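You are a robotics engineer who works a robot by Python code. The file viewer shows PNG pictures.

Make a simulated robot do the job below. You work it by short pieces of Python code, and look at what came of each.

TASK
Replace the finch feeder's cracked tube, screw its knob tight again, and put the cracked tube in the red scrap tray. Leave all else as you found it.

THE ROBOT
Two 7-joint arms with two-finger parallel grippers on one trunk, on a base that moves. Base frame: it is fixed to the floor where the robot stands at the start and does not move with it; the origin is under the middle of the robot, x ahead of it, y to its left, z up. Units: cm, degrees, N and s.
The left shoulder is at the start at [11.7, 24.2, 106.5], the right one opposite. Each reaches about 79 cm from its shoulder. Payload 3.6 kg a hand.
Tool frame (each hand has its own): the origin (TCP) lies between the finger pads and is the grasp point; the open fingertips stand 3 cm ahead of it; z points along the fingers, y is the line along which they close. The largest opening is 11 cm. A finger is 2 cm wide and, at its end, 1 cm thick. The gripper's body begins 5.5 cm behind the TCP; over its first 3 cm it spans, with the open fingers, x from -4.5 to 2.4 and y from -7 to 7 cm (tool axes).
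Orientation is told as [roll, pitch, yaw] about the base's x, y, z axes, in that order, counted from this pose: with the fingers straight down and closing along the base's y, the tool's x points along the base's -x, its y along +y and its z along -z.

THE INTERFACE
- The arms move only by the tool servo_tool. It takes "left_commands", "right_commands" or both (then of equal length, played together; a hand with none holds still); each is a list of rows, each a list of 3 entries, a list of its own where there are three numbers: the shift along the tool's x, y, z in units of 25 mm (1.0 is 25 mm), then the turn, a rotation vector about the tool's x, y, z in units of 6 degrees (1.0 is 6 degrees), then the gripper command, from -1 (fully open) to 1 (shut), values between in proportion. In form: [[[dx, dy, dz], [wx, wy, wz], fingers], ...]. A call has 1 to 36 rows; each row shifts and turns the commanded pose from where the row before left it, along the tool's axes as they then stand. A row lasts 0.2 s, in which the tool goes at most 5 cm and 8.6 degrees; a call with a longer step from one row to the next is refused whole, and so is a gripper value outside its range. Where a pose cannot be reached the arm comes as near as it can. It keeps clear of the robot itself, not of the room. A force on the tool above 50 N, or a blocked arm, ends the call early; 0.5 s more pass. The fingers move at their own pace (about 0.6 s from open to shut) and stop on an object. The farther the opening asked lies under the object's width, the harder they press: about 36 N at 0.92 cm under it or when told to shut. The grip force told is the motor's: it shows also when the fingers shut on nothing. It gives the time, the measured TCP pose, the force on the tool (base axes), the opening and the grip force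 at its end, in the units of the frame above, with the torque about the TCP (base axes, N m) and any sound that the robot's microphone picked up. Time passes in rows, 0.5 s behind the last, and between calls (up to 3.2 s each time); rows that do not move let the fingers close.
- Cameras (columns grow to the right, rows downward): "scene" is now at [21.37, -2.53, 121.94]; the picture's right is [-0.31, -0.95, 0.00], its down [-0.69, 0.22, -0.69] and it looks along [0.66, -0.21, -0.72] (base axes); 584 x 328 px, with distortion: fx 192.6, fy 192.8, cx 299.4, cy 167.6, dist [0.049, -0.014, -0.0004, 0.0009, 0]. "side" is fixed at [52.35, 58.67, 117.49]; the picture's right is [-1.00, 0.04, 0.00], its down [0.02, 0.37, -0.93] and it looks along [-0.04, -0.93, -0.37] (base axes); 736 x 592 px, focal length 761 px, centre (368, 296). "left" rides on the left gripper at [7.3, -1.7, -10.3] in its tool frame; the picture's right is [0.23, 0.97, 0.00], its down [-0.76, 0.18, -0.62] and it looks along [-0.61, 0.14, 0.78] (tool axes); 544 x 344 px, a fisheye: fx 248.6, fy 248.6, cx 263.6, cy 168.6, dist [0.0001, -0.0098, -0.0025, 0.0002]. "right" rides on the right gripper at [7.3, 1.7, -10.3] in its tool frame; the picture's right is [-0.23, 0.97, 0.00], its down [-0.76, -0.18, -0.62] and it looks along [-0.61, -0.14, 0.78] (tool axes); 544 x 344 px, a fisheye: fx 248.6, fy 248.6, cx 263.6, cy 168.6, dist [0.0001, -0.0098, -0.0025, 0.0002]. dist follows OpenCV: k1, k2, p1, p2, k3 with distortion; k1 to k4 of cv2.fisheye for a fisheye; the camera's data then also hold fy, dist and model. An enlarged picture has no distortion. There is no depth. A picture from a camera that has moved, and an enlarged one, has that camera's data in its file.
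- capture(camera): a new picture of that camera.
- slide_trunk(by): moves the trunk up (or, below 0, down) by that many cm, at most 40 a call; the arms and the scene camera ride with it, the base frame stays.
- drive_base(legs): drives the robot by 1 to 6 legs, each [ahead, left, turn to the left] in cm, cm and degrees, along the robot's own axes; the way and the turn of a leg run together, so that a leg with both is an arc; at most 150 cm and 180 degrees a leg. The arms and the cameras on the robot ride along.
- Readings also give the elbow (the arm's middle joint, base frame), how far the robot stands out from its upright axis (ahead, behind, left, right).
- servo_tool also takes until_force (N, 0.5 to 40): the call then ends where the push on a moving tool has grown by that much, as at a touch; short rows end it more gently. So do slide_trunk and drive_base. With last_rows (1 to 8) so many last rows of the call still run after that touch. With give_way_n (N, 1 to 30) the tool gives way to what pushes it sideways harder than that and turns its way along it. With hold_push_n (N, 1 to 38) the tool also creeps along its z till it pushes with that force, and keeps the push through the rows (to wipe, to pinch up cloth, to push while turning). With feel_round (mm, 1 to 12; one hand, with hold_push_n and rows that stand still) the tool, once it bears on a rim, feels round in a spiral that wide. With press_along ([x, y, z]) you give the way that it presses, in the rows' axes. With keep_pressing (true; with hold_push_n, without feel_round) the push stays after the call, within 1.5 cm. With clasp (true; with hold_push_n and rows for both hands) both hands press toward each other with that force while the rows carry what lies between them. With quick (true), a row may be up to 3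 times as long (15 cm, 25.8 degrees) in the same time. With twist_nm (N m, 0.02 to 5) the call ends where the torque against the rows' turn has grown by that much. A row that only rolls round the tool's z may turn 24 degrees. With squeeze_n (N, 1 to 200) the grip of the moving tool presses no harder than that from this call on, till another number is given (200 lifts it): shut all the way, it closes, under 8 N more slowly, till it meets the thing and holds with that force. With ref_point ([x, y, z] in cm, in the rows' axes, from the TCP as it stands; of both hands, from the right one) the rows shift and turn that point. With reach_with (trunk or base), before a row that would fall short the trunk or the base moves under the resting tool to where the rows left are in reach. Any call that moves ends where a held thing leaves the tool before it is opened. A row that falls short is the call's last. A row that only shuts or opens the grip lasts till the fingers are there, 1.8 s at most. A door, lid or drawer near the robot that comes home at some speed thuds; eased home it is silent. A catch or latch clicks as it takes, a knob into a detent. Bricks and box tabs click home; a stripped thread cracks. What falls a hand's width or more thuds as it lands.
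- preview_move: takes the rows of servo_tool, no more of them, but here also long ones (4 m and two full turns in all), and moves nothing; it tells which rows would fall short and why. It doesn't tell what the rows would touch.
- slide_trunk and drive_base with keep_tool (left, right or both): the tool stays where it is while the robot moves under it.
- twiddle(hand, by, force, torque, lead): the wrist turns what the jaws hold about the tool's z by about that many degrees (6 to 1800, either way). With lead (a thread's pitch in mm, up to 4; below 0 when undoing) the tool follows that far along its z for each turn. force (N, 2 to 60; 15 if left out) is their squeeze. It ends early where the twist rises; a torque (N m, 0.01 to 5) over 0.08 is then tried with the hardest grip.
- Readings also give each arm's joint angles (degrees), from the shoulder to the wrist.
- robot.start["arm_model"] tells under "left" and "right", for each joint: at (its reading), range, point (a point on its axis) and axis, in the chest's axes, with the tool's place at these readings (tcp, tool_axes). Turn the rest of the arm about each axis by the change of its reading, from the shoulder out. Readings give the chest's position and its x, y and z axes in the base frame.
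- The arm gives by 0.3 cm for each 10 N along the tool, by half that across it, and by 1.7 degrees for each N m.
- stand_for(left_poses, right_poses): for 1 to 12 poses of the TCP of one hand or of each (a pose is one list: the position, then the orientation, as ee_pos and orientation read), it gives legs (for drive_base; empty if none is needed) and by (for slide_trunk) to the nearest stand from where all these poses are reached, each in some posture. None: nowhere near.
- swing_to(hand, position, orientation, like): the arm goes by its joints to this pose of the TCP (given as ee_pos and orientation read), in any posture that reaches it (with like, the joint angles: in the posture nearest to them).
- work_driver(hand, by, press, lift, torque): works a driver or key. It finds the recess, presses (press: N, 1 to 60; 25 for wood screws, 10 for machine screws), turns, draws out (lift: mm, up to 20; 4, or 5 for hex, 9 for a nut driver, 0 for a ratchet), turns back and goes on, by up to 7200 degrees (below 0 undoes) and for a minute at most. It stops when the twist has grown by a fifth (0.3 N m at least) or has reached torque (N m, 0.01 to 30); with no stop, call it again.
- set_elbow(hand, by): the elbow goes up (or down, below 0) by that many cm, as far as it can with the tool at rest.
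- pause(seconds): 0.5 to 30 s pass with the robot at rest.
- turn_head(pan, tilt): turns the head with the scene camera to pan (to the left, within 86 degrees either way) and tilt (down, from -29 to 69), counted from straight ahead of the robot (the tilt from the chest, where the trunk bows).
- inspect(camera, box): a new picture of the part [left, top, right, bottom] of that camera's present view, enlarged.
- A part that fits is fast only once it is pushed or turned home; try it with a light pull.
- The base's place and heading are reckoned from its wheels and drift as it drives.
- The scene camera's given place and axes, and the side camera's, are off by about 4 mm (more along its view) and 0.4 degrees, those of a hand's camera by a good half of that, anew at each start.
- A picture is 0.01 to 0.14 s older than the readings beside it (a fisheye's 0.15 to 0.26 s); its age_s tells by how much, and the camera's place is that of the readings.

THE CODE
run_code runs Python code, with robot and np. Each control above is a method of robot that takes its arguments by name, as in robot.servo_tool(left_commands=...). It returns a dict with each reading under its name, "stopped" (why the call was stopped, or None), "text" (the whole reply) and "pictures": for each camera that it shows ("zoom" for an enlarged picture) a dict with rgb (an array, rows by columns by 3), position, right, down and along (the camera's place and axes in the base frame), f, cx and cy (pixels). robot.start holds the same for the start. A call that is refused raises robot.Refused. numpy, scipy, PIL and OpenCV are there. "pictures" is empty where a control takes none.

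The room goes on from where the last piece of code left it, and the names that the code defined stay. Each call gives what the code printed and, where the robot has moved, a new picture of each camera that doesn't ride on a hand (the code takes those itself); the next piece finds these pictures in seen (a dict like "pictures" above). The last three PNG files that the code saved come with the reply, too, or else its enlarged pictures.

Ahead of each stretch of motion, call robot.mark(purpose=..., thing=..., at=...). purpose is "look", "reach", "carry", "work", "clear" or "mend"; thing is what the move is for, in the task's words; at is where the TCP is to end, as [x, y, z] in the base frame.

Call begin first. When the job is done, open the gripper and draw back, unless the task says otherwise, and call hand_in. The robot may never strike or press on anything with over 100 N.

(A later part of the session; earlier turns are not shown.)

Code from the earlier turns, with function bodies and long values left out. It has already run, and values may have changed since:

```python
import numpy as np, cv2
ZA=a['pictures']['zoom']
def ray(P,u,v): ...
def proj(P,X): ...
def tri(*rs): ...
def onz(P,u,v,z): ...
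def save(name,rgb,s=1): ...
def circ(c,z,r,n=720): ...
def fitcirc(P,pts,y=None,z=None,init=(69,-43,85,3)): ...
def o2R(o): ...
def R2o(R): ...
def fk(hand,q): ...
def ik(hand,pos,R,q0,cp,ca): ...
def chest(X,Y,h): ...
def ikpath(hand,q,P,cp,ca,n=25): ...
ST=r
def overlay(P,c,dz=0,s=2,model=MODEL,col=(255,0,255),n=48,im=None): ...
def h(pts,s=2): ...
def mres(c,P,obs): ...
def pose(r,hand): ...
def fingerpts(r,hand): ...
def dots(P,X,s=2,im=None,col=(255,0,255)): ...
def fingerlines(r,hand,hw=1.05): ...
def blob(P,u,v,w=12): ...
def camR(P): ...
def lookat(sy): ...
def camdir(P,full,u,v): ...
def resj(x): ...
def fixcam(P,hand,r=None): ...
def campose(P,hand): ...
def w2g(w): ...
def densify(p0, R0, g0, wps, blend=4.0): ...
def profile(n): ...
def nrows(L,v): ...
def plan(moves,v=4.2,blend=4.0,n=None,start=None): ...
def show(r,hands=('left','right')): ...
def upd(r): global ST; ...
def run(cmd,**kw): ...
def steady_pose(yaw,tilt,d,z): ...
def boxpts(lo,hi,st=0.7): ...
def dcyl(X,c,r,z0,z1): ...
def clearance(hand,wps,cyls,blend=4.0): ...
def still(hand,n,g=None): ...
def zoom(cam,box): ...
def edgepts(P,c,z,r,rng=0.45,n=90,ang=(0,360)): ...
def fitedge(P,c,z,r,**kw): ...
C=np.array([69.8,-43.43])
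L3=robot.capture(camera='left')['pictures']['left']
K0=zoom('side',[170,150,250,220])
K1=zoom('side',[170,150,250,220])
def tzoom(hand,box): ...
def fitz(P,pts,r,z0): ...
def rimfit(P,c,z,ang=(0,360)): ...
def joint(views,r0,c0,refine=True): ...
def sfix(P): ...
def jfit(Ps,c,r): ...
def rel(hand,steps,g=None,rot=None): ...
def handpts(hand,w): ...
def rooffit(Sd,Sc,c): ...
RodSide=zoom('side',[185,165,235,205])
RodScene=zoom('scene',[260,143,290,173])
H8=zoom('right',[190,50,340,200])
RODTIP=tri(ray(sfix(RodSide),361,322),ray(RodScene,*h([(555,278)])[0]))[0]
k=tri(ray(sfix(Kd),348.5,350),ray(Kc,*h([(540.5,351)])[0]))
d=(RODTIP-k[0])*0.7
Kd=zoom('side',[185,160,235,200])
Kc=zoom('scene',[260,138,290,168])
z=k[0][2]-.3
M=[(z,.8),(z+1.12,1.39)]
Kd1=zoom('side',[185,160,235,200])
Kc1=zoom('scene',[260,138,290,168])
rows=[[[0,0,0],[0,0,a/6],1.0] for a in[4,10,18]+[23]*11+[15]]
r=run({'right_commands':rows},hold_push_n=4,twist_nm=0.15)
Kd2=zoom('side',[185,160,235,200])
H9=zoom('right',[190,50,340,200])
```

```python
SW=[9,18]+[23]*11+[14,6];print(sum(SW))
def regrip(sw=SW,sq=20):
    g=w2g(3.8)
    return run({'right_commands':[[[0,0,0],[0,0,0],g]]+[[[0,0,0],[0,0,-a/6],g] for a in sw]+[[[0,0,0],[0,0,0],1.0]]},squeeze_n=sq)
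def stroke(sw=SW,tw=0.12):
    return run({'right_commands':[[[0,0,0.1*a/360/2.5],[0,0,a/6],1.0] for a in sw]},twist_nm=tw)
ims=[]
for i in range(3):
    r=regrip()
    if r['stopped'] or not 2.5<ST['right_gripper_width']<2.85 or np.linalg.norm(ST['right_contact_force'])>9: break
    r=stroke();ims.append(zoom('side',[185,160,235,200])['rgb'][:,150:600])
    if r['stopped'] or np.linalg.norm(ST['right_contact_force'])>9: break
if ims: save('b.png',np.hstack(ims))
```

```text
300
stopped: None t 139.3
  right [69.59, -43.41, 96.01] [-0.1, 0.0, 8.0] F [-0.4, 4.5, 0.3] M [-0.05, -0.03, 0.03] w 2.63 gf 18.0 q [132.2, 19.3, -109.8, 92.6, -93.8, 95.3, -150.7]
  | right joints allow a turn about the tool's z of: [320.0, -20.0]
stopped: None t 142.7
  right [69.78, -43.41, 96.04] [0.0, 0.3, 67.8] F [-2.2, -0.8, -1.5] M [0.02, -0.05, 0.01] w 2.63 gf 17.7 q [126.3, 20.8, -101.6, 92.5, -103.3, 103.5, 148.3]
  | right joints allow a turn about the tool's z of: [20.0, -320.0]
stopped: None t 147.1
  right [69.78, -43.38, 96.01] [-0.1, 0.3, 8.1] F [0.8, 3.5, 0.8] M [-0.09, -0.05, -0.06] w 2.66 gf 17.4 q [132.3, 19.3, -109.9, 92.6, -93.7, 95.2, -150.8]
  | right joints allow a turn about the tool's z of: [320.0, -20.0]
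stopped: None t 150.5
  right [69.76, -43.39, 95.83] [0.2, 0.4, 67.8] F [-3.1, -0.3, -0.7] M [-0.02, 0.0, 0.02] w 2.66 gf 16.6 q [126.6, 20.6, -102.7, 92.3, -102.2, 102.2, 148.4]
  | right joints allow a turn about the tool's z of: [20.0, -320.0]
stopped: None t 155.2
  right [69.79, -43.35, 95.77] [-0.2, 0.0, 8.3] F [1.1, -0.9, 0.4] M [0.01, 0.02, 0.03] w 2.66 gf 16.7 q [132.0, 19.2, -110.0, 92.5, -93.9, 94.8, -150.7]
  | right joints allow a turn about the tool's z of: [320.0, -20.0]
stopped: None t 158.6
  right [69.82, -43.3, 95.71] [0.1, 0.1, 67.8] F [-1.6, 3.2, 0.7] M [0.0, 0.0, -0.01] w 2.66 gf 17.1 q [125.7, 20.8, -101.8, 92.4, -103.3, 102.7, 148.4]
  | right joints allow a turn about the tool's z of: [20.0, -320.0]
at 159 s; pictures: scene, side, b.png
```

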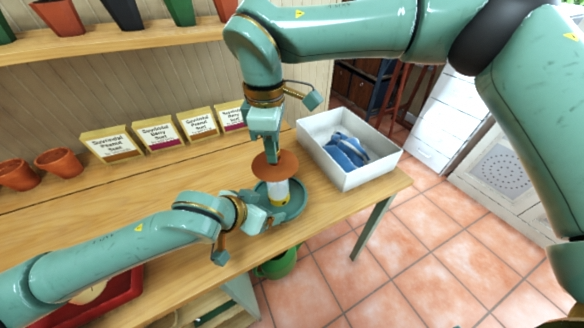

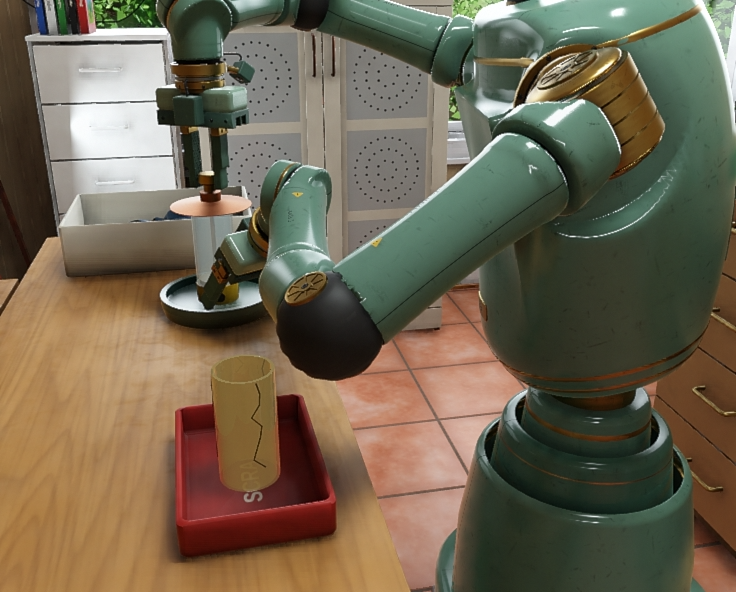

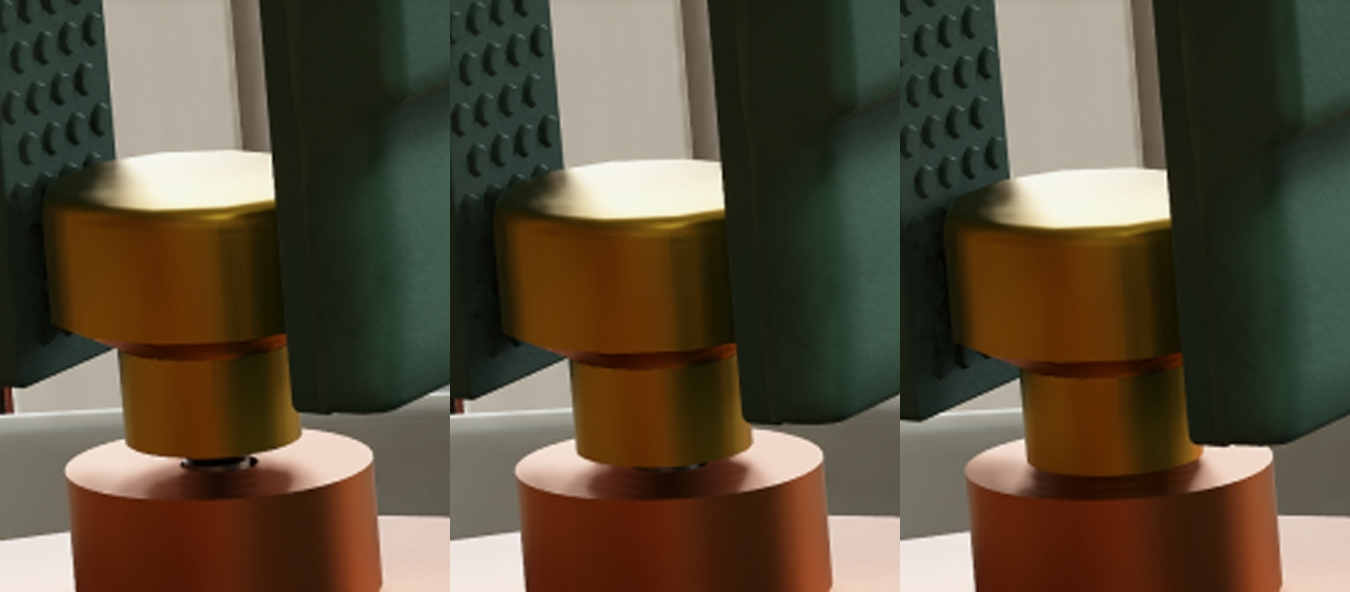

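```python
def topedge(P,cols=(335,375),rows=(165,200)):
    g=P['rgb'].astype(float)[rows[0]:rows[1],cols[0]:cols[1]].mean((1,2));d=np.diff(g);i=d.argmax();w=d[i-2:i+3].clip(0);return rows[0]+(w*np.arange(i-2,i+3)).sum()/w.sum()
Kn=zoom('side',[170,150,250,220]);e0,e1,en=topedge(K0),topedge(K1),topedge(Kn);print(e0,e1,en,'degrees left about',(e0-en)/6.1*360+7)
r=regrip(sq=36)
if not r['stopped'] and 2.5<ST['right_gripper_width']<2.85:
    r=stroke([9,18,23,23,23,23,20,15,11]+[7.5]*18,tw=0.18)
Kn=zoom('side',[170,150,250,220]);print(topedge(Kn));save('a.png',np.hstack([K0['rgb'],Kn['rgb']]));H10=zoom('right',[190,50,340,200]);show(r,['left'])
```

```text
184.1985302694506 180.91438240270728 179.74959950708563 degrees left about 269.5598482707194
stopped: None t 162.9
  right [69.67, -43.42, 95.83] [-0.3, 0.0, 8.0] F [-0.4, 0.3, -0.1] M [0.09, 0.01, 0.04] w 2.62 gf 35.9 q [132.1, 19.2, -110.3, 92.7, -93.6, 94.7, -150.5]
  | right joints allow a turn about the tool's z of: [320.0, -20.0]
stopped: None t 168.7
  right [69.63, -43.45, 95.62] [0.0, 0.5, 68.1] F [0.6, -0.3, 0.2] M [-0.01, 0.0, 0.02] w 2.62 gf 36.1 q [127.3, 20.5, -103.6, 92.6, -101.4, 101.3, 148.5]
  | right joints allow a turn about the tool's z of: [20.0, -320.0]
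184.66435000569672
stopped: None t 168.7
  left [65.17, -38.08, 80.7] [0.0, -40.9, -50.2] F [-0.2, 0.8, 14.7] M [-0.11, -0.03, 0.03] w 8.97 gf 0.1 q [72.6, 28.1, -77.7, 120.7, 60.3, -80.6, 62.8]
  | right joints allow a turn about the tool's z of: [20.0, -320.0]
at 169 s; pictures: scene, side, a.png
```

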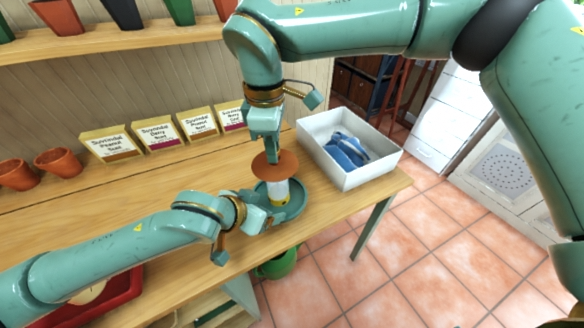

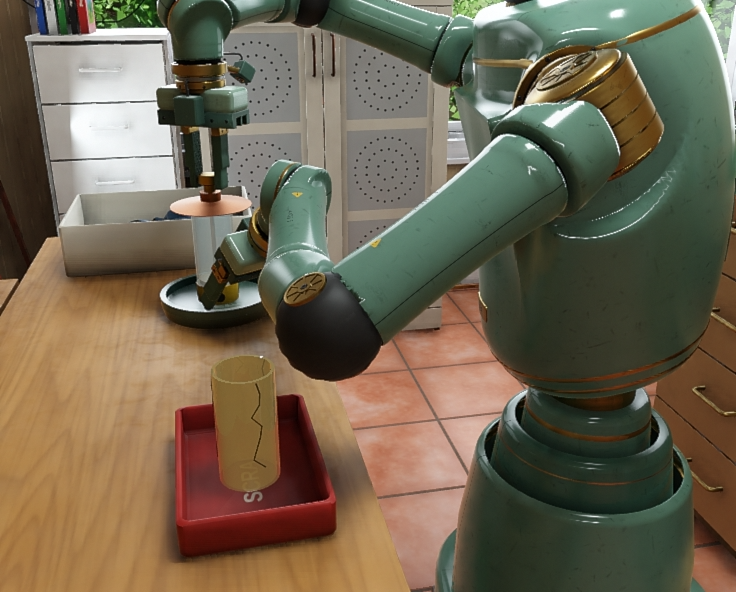

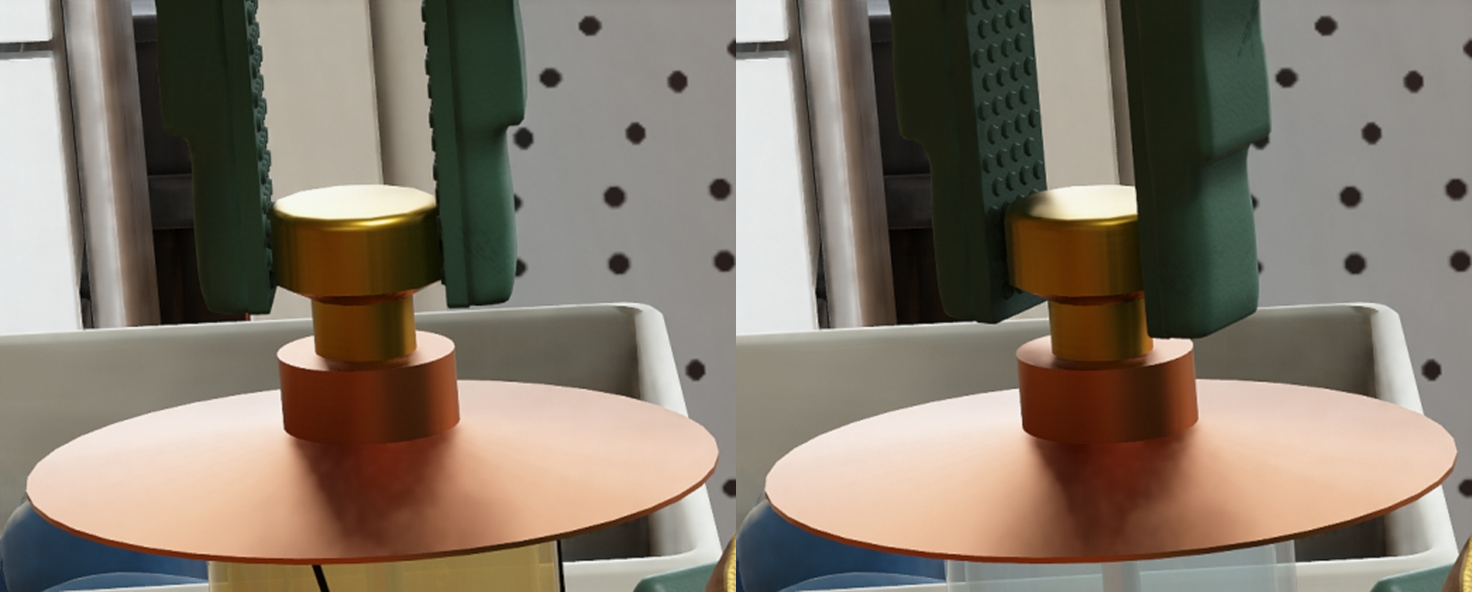

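```python
r=regrip([9,18,23,23,23,23,23,20,12,6],sq=36)
if not r['stopped'] and 2.5<ST['right_gripper_width']<2.85:
    H11=zoom('right',[190,50,340,200])
    r=stroke([5]*36,tw=0.18)
H12=zoom('right',[190,50,340,200]);L6=robot.capture(camera='left')['pictures']['left']
Kn=zoom('side',[170,150,250,220]);print(topedge(Kn));save('a.png',np.hstack([K0['rgb'],Kn['rgb']]));show(r,['left']);save('b.png',np.hstack([H11['rgb'],H12['rgb']]));save('c.png',np.hstack([L3['rgb'],L6['rgb']]))
```

```text
stopped: None t 172.0
  right [69.64, -43.43, 95.59] [0.1, -0.4, -111.8] F [-0.7, -0.1, -0.1] M [0.0, 0.01, 0.06] w 2.62 gf 36.3 q [131.0, 19.4, -108.7, 92.6, -95.6, 96.4, -30.9]
  | right joints allow a turn about the tool's z of: [200.0, -140.0]
stopped: stopped in row 10 (right hand): the torque grew by the amount asked; the commanded pose is now the measured one t 175.2
  right [69.64, -43.44, 95.57] [0.1, -0.2, -156.0] F [0.3, -0.5, 1.1] M [-0.17, -0.12, -0.09] w 2.62 gf 36.1 q [129.9, 19.9, -107.2, 92.6, -97.1, 97.6, 13.2]
  | right joints allow a turn about the tool's z of: [160.0, -180.0]
  | stopped in row 10 (right hand): the torque grew by the amount asked; the commanded pose is now the measured one
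175.5072463768116
stopped: stopped in row 10 (right hand): the torque grew by the amount asked; the commanded pose is now the measured one t 175.2
  left [65.17, -38.09, 80.7] [0.0, -40.9, -50.2] F [0.1, 0.5, 13.4] M [-0.16, 0.01, -0.08] w 8.97 gf 0.1 q [72.6, 28.1, -77.7, 120.7, 60.4, -80.6, 62.8]
  | right joints allow a turn about the tool's z of: [160.0, -180.0]
  | stopped in row 10 (right hand): the torque grew by the amount asked; the commanded pose is now the measured one
at 175 s; pictures: scene, side, a.png, b.png, c.png
```

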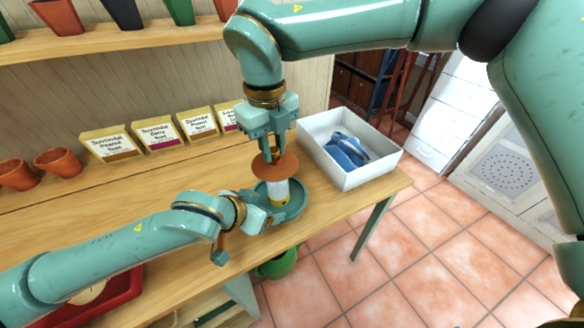

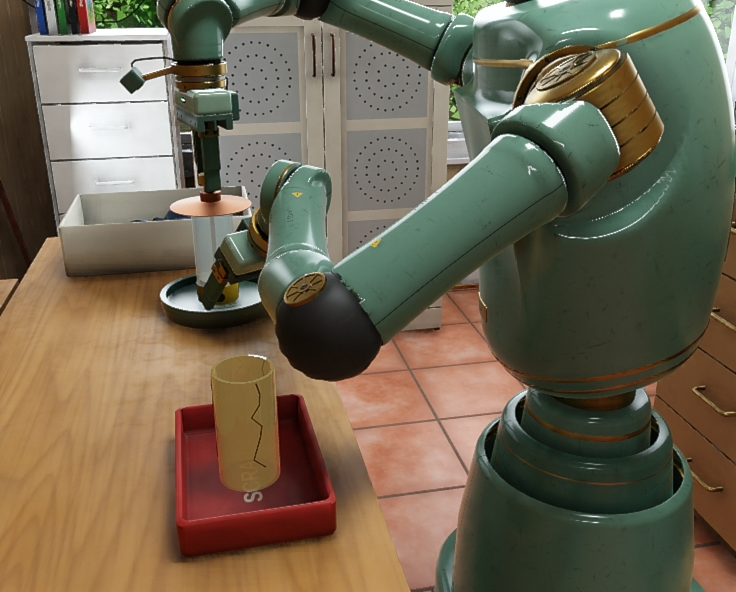

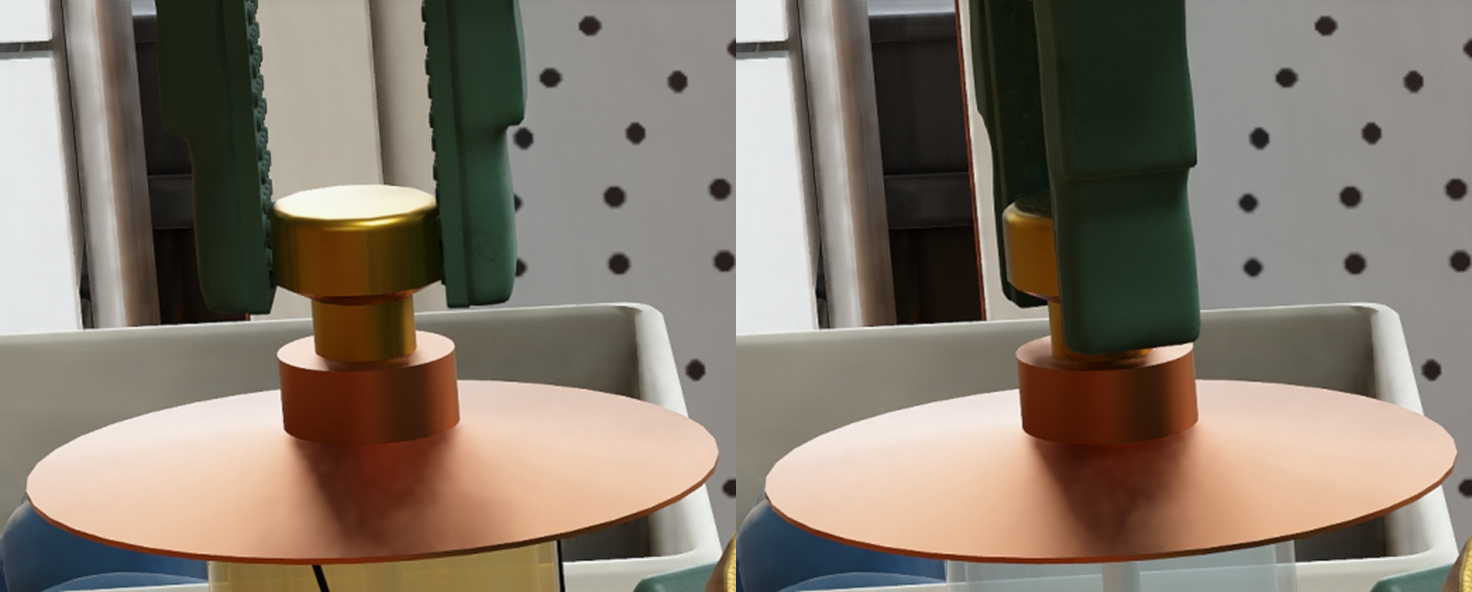

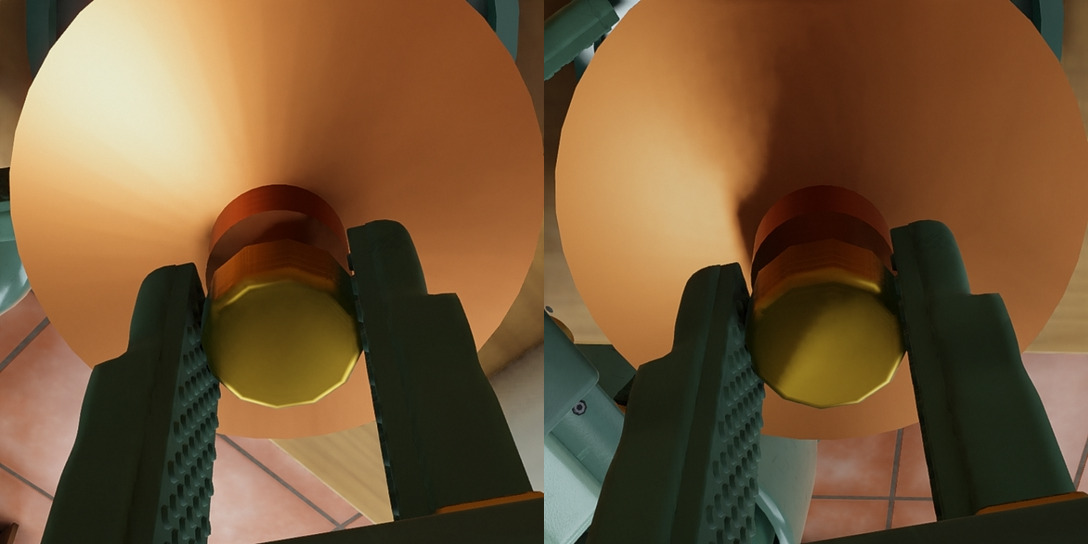

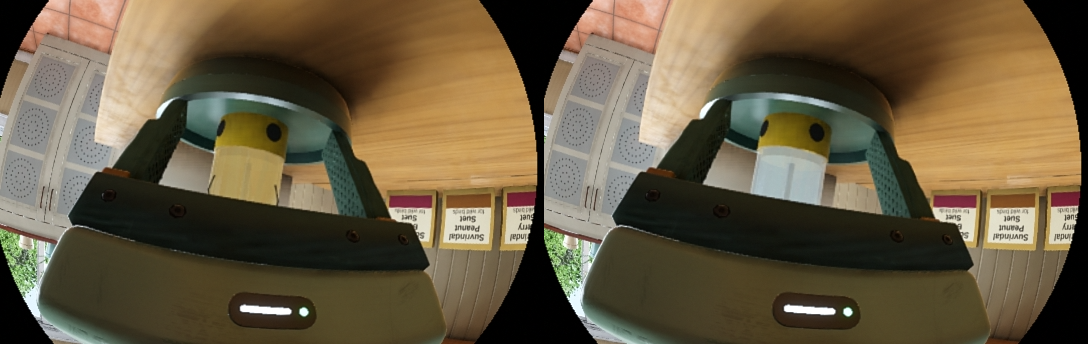

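```python
r=stroke([0.8]*4+[0,0],tw=0.45);show(r,['left'])
H13=zoom('right',[190,50,340,200]);save('b.png',np.hstack([H12['rgb'],H13['rgb']]))
```

```text
stopped: None t 177.3
  right [69.63, -43.44, 95.58] [-0.1, -0.1, -158.5] F [-0.6, 0.2, -0.6] M [0.0, -0.01, 0.15] w 2.62 gf 35.9 q [129.9, 20.0, -107.1, 92.7, -97.2, 97.6, 15.7]
  | right joints allow a turn about the tool's z of: [160.0, -180.0]
stopped: None t 177.3
  left [65.17, -38.09, 80.7] [0.0, -40.9, -50.2] F [-0.4, 0.9, 15.1] M [-0.17, 0.02, -0.12] w 8.97 gf 0.0 q [72.6, 28.1, -77.7, 120.7, 60.4, -80.6, 62.8]
  | right joints allow a turn about the tool's z of: [160.0, -180.0]
at 177 s; pictures: scene, side, b.png
```

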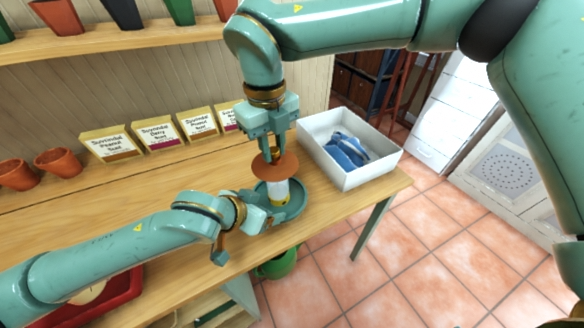

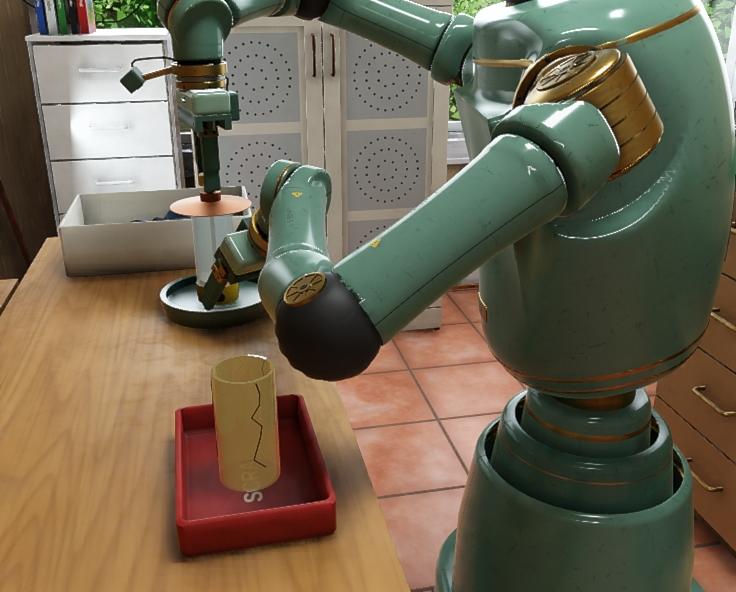

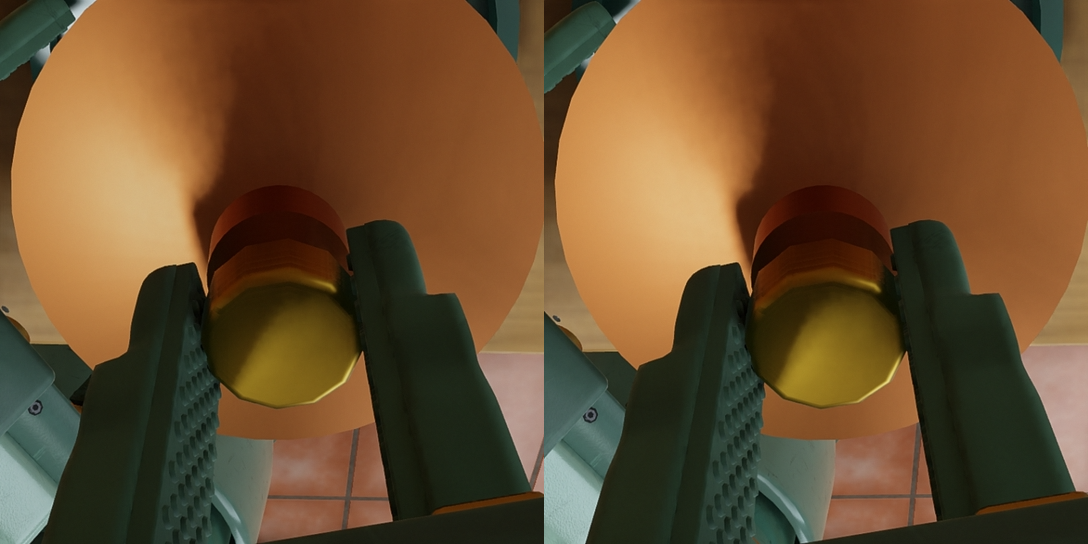

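```python
r=stroke([2]*5+[0,0],tw=0.25);show(r,['left'])
H14=zoom('right',[190,50,340,200]);save('b.png',np.hstack([H13['rgb'],H14['rgb']]))
L7=robot.capture(camera='left')['pictures']['left'];save('c.png',np.hstack([L6['rgb'][60:220,140:380],L7['rgb'][60:220,140:380]]),3)
```

```text
stopped: None t 179.6
  right [69.64, -43.44, 95.58] [-0.1, -0.3, -168.6] F [0.3, -1.1, -3.5] M [-0.03, -0.02, 0.17] w 2.62 gf 36.5 q [129.6, 20.0, -106.7, 92.7, -97.6, 98.0, 25.7]
  | right joints allow a turn about the tool's z of: [150.0, -190.0]
stopped: None t 179.6
  left [65.17, -38.08, 80.7] [0.0, -40.9, -50.2] F [0.0, 1.7, 14.2] M [-0.14, -0.02, -0.06] w 8.97 gf 0.1 q [72.6, 28.1, -77.7, 120.7, 60.4, -80.6, 62.8]
  | right joints allow a turn about the tool's z of: [150.0, -190.0]
at 180 s; pictures: scene, side, b.png, c.png
```

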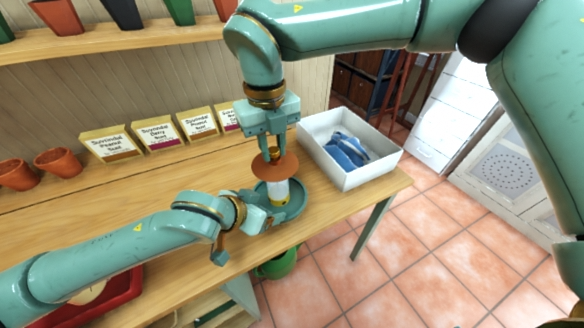

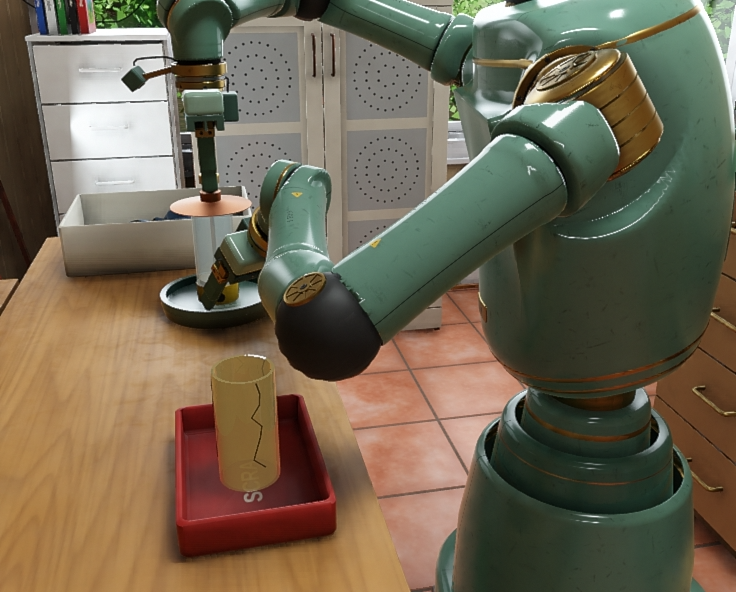

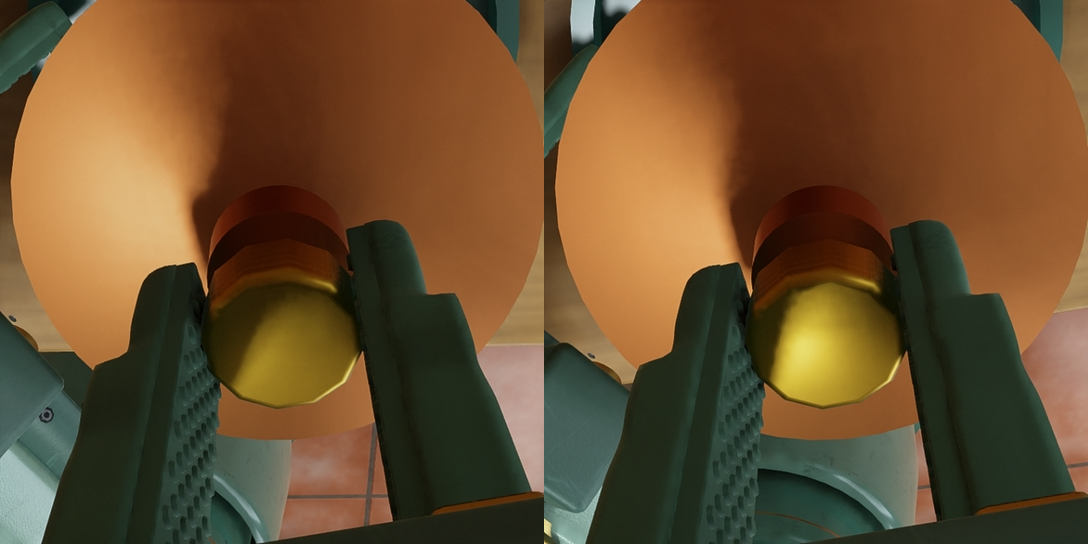

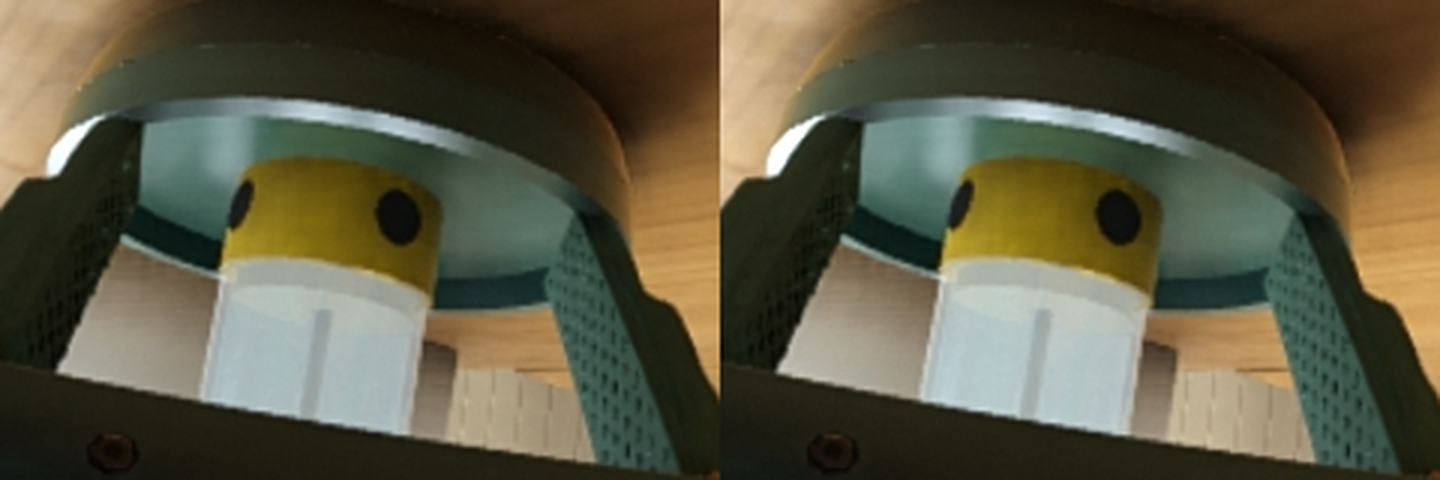

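```python
r=stroke([3.2]*8+[0,0],tw=0.22);show(r,['left'])
H15=zoom('right',[190,50,340,200]);save('b.png',np.hstack([H14['rgb'],H15['rgb']]))
L8=robot.capture(camera='left')['pictures']['left'];save('c.png',np.hstack([L7['rgb'][60:220,140:380],L8['rgb'][60:220,140:380]]),3)
```

```text
stopped: stopped in row 4 (right hand): the torque grew by the amount asked; the commanded pose is now the measured one t 181.2
  right [69.61, -43.44, 95.6] [0.1, -0.2, -177.7] F [1.0, -0.4, 0.5] M [-0.13, 0.01, -0.31] w 2.63 gf 36.3 q [129.3, 20.1, -106.4, 92.7, -98.0, 98.3, 34.8]
  | right joints allow a turn about the tool's z of: [140.0, -200.0]
  | stopped in row 4 (right hand): the torque grew by the amount asked; the commanded pose is now the measured one
stopped: stopped in row 4 (right hand): the torque grew by the amount asked; the commanded pose is now the measured one t 181.2
  left [65.17, -38.08, 80.7] [0.0, -40.9, -50.2] F [-0.3, 0.9, 14.2] M [-0.16, -0.04, -0.06] w 8.97 gf 0.2 q [72.6, 28.1, -77.7, 120.7, 60.4, -80.5, 62.7]
  | right joints allow a turn about the tool's z of: [140.0, -200.0]
  | stopped in row 4 (right hand): the torque grew by the amount asked; the commanded pose is now the measured one
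at 181 s; pictures: scene, side, b.png, c.png
```

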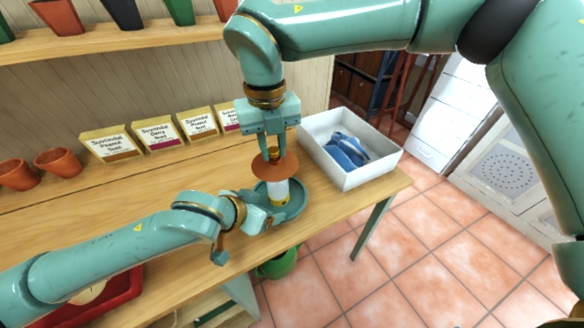

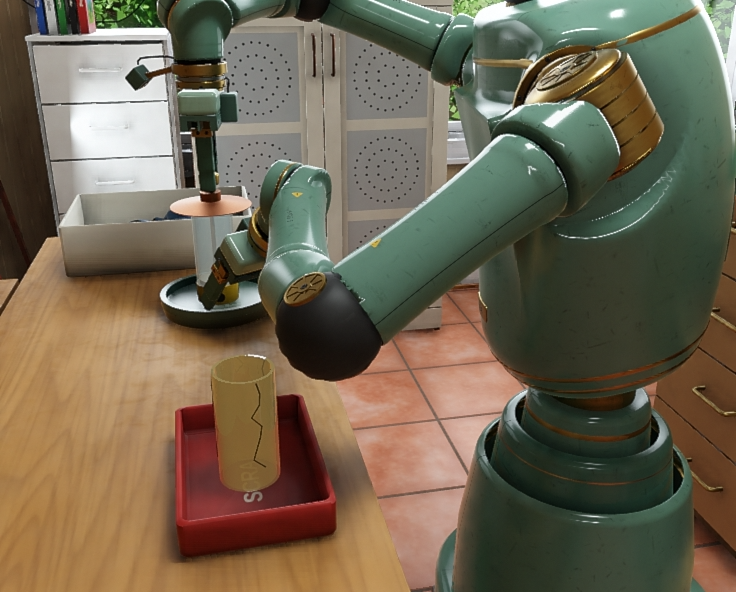

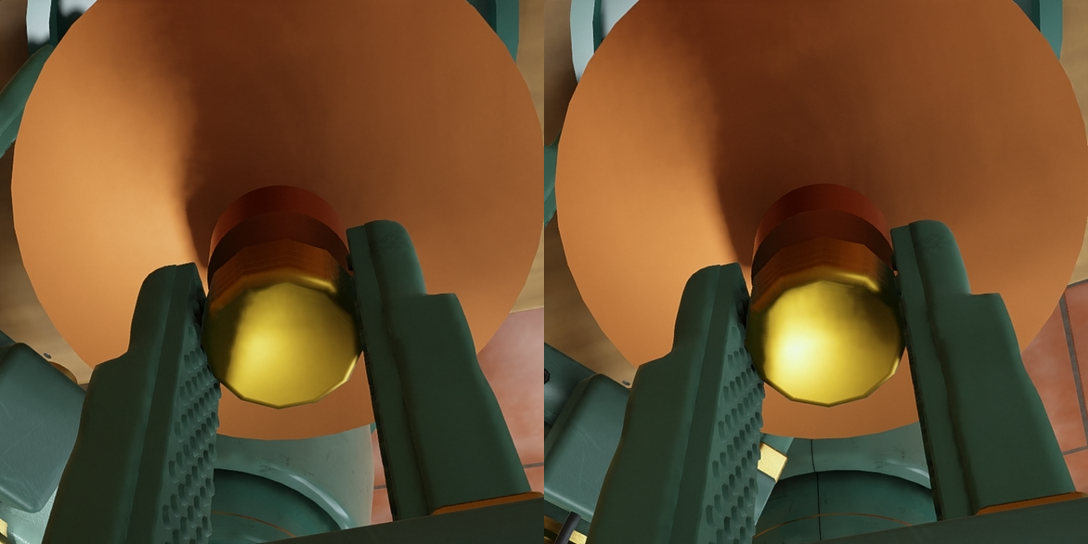

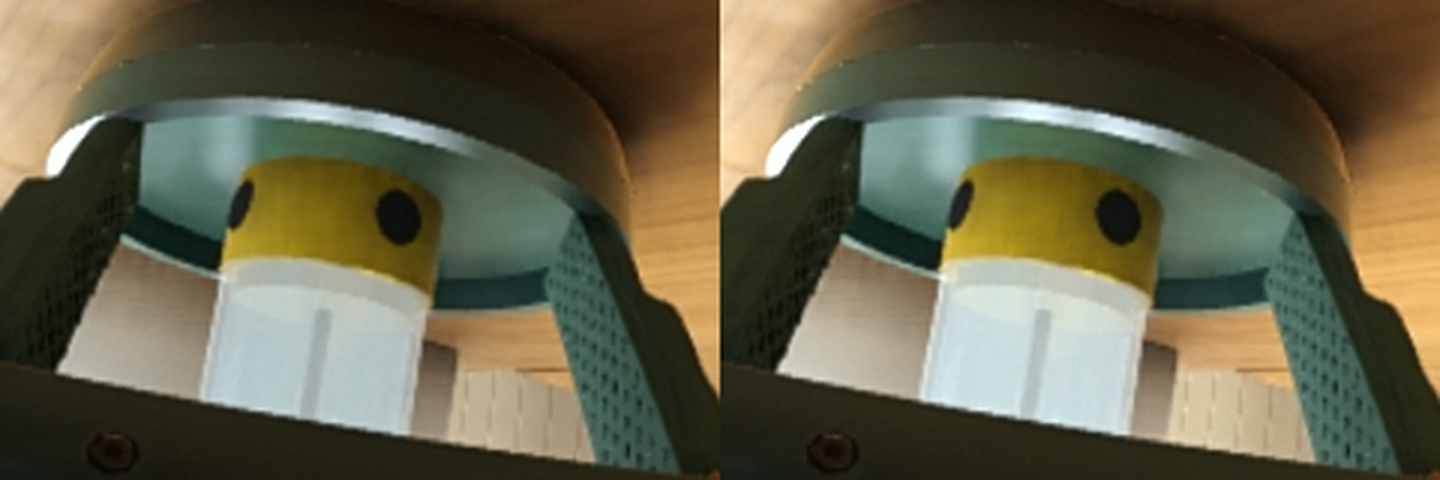

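```python
r=run({'right_commands':[[[0,0,0],[0,0,a/6],1.0] for a in[1.2]*4+[0,0,0]]});show(r,['left'])
H16=zoom('right',[190,50,340,200]);save('b.png',np.hstack([H15['rgb'],H16['rgb']]))
```

```text
stopped: None t 183.2
  right [69.59, -43.43, 95.6] [0.0, -0.1, 178.3] F [-2.0, 0.9, 2.3] M [-0.03, -0.02, 0.29] w 2.63 gf 35.5 q [129.3, 20.1, -106.2, 92.8, -98.3, 98.5, 38.8]
  | right joints allow a turn about the tool's z of: [130.0, -210.0]
stopped: None t 183.2
  left [65.17, -38.08, 80.7] [0.0, -40.9, -50.3] F [1.4, 1.2, 12.3] M [-0.17, 0.05, -0.09] w 8.97 gf 0.1 q [72.6, 28.1, -77.7, 120.6, 60.4, -80.5, 62.6]
  | right joints allow a turn about the tool's z of: [130.0, -210.0]
at 183 s; pictures: scene, side, b.png
```

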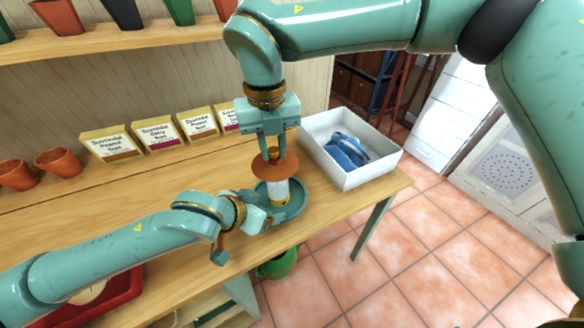

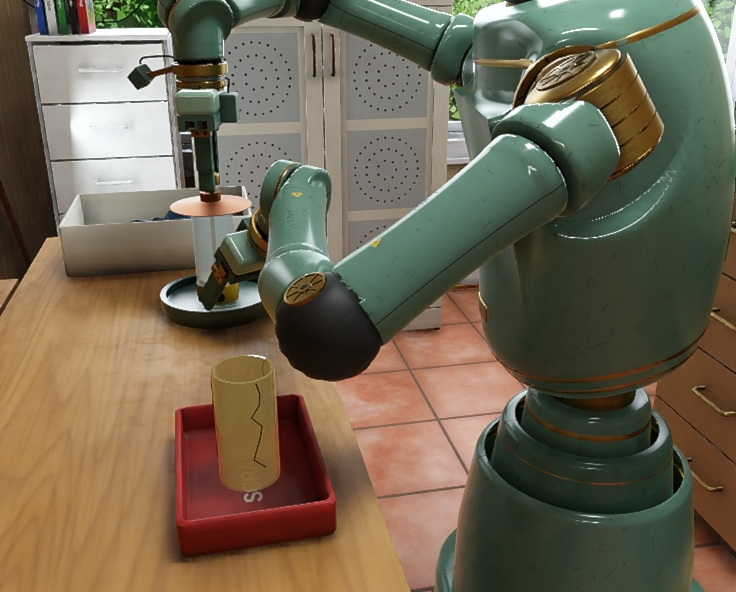

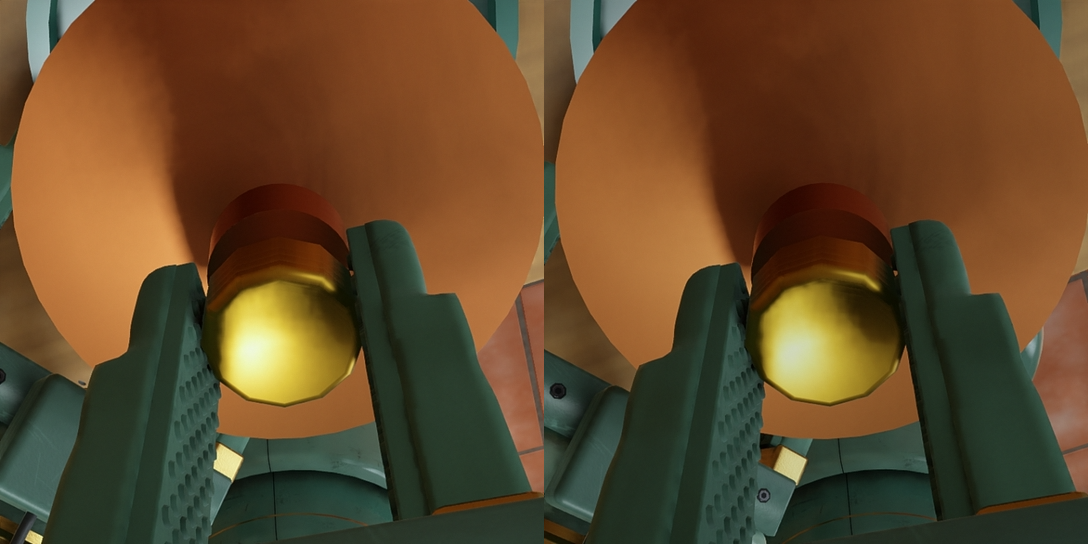

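```python
r=run({'right_commands':[[[0,0,0],[0,0,a/6],1.0] for a in[2]*4+[0,0]]});show(r,['left'])
H17=zoom('right',[190,50,340,200]);save('b.png',np.hstack([H16['rgb'],H17['rgb']]))
L9=robot.capture(camera='left')['pictures']['left'];save('c.png',np.hstack([L8['rgb'][60:220,140:380],L9['rgb'][60:220,140:380]]),3)
```

```text
stopped: None t 184.5
  right [69.6, -43.43, 95.6] [0.2, -0.1, 170.7] F [0.6, -0.4, 4.1] M [0.0, 0.01, 0.45] w 2.63 gf 35.6 q [129.0, 20.2, -105.9, 92.7, -98.6, 98.8, 46.5]
  | right joints allow a turn about the tool's z of: [150.0, -220.0]
stopped: None t 184.5
  left [65.17, -38.08, 80.7] [0.0, -40.9, -50.3] F [0.0, 1.1, 14.2] M [-0.15, -0.04, -0.07] w 8.97 gf 0.1 q [72.6, 28.1, -77.7, 120.6, 60.4, -80.4, 62.6]
  | right joints allow a turn about the tool's z of: [150.0, -220.0]
at 185 s; pictures: scene, side, b.png, c.png
```

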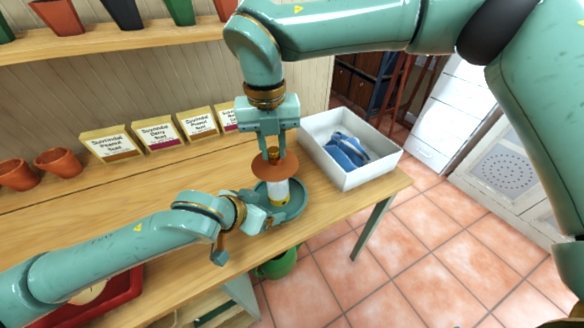

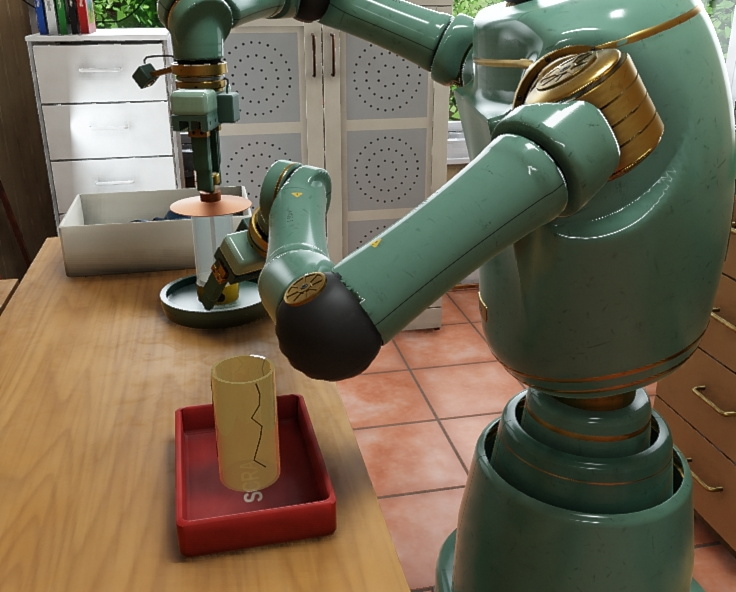

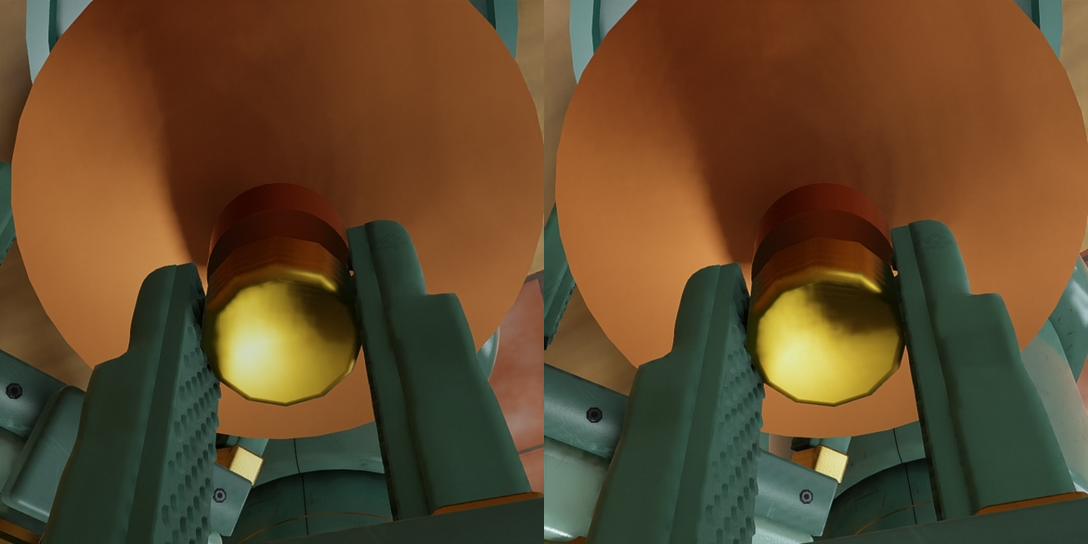

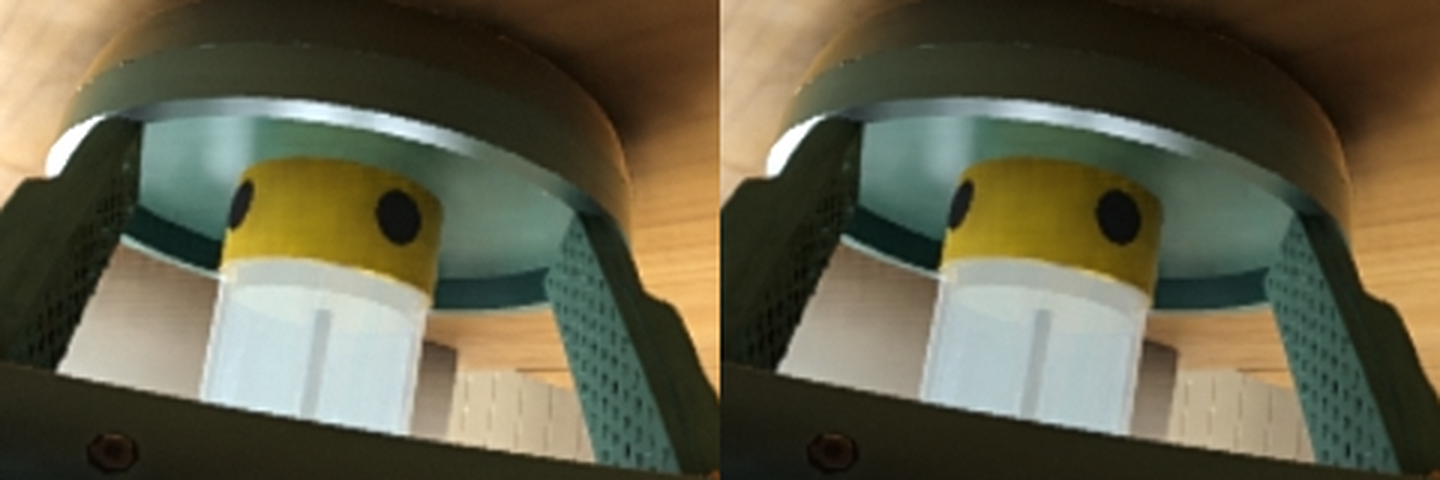

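```python
p,R=pose(ST,'left');pr,Rr=pose(ST,'right')
wl=[(p+[-0.6,0.7,2.5],None,None),(p+[-6,7,9],[0,-35,-50],None),([54,-25,99],[0,-15,-45],-1.0)]
print(clearance('left',wl,[(C,5.5,90.1,91),(C,2.9,76,90),(C,1.4,90,94.5)]))
cp=np.array(ST['chest position']);ca=np.array(ST['chest axes']).T;q=np.array(ST['left_joint angles'])
def armclear(q):
    pts=fk('left',q)[2]@ca.T+cp;return dcyl(np.linspace(pts[3],pts[5],30),(61.2,-1.5),2.8,75,86.4),pts[3]
a0=armclear(q);print(a0);ok=True
for w,o in zip(wl,([0,-41,-50],[0,-35,-50],[0,-15,-45])):
    q,e=ikpath('left',q,list(w[0])+o,cp,ca,8);a=armclear(q);print(a);ok&=a[0]>=a0[0]
wr=[(pr+[0,0,6],None,w2g(7)),([63,-60,106],None,-1.0)]
robot.mark(purpose='clear',thing="finch feeder",at=[63,-60,106])
r=run(still('right',1,w2g(5)))
cmd=plan({'left':wl,'right':wr},v=3.5);t=robot.preview_move(**cmd)['text'];print(t)
if ok and 'every row' in t and ST['right_gripper_width']>4.3:
    r=run(cmd)
    F1=zoom('side',[145,160,295,335]);F2=zoom('scene',[238,140,318,230]);F3=zoom('side',[160,340,350,570])
    save('a.png',np.hstack([ZA['rgb'],F1['rgb']]));save('b.png',F2['rgb'],2);save('c.png',F3['rgb'])
```

```text
[2.48 3.2  6.29]
(np.float64(6.942945044822318), array([53.3 , -0.08, 91.11]))
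(np.float64(7.7196990757531845), array([53.78,  0.52, 92.42]))
(np.float64(14.297686688487033), array([53.56,  5.43, 98.73]))
(np.float64(27.14605395920796), array([ 53.06,   6.82, 112.09]))
stopped: None t 185.4
  right [69.74, -43.5, 95.61] [0.1, -0.2, 170.0] F [0.9, 0.2, 0.4] M [0.01, 0.02, 0.02] w 5.01 gf 0.1 q [128.9, 20.2, -105.9, 92.8, -98.7, 98.7, 47.3]
  | right joints allow a turn about the tool's z of: [150.0, -220.0]
every row is in reach
stopped: None t 187.8
  left [54.09, -25.3, 98.65] [-0.1, -14.3, -44.8] F [0.6, 0.2, -0.3] M [0.02, -0.03, -0.01] w 10.9 gf 0.1 q [117.4, 42.0, -75.3, 139.3, 136.0, -108.8, 90.0]
  right [62.86, -59.74, 106.04] [-0.2, -0.2, 169.8] F [0.3, 0.7, -1.2] M [0.0, -0.01, -0.02] w 10.8 gf 0.0 q [149.2, 49.2, -109.3, 109.7, -98.1, 116.3, 27.8]
  | left joints allow a turn about the tool's z of: [300.0, -120.0]
  | right joints allow a turn about the tool's z of: [160.0, -200.0]
at 188 s; pictures: scene, side, a.png, b.png, c.png
```

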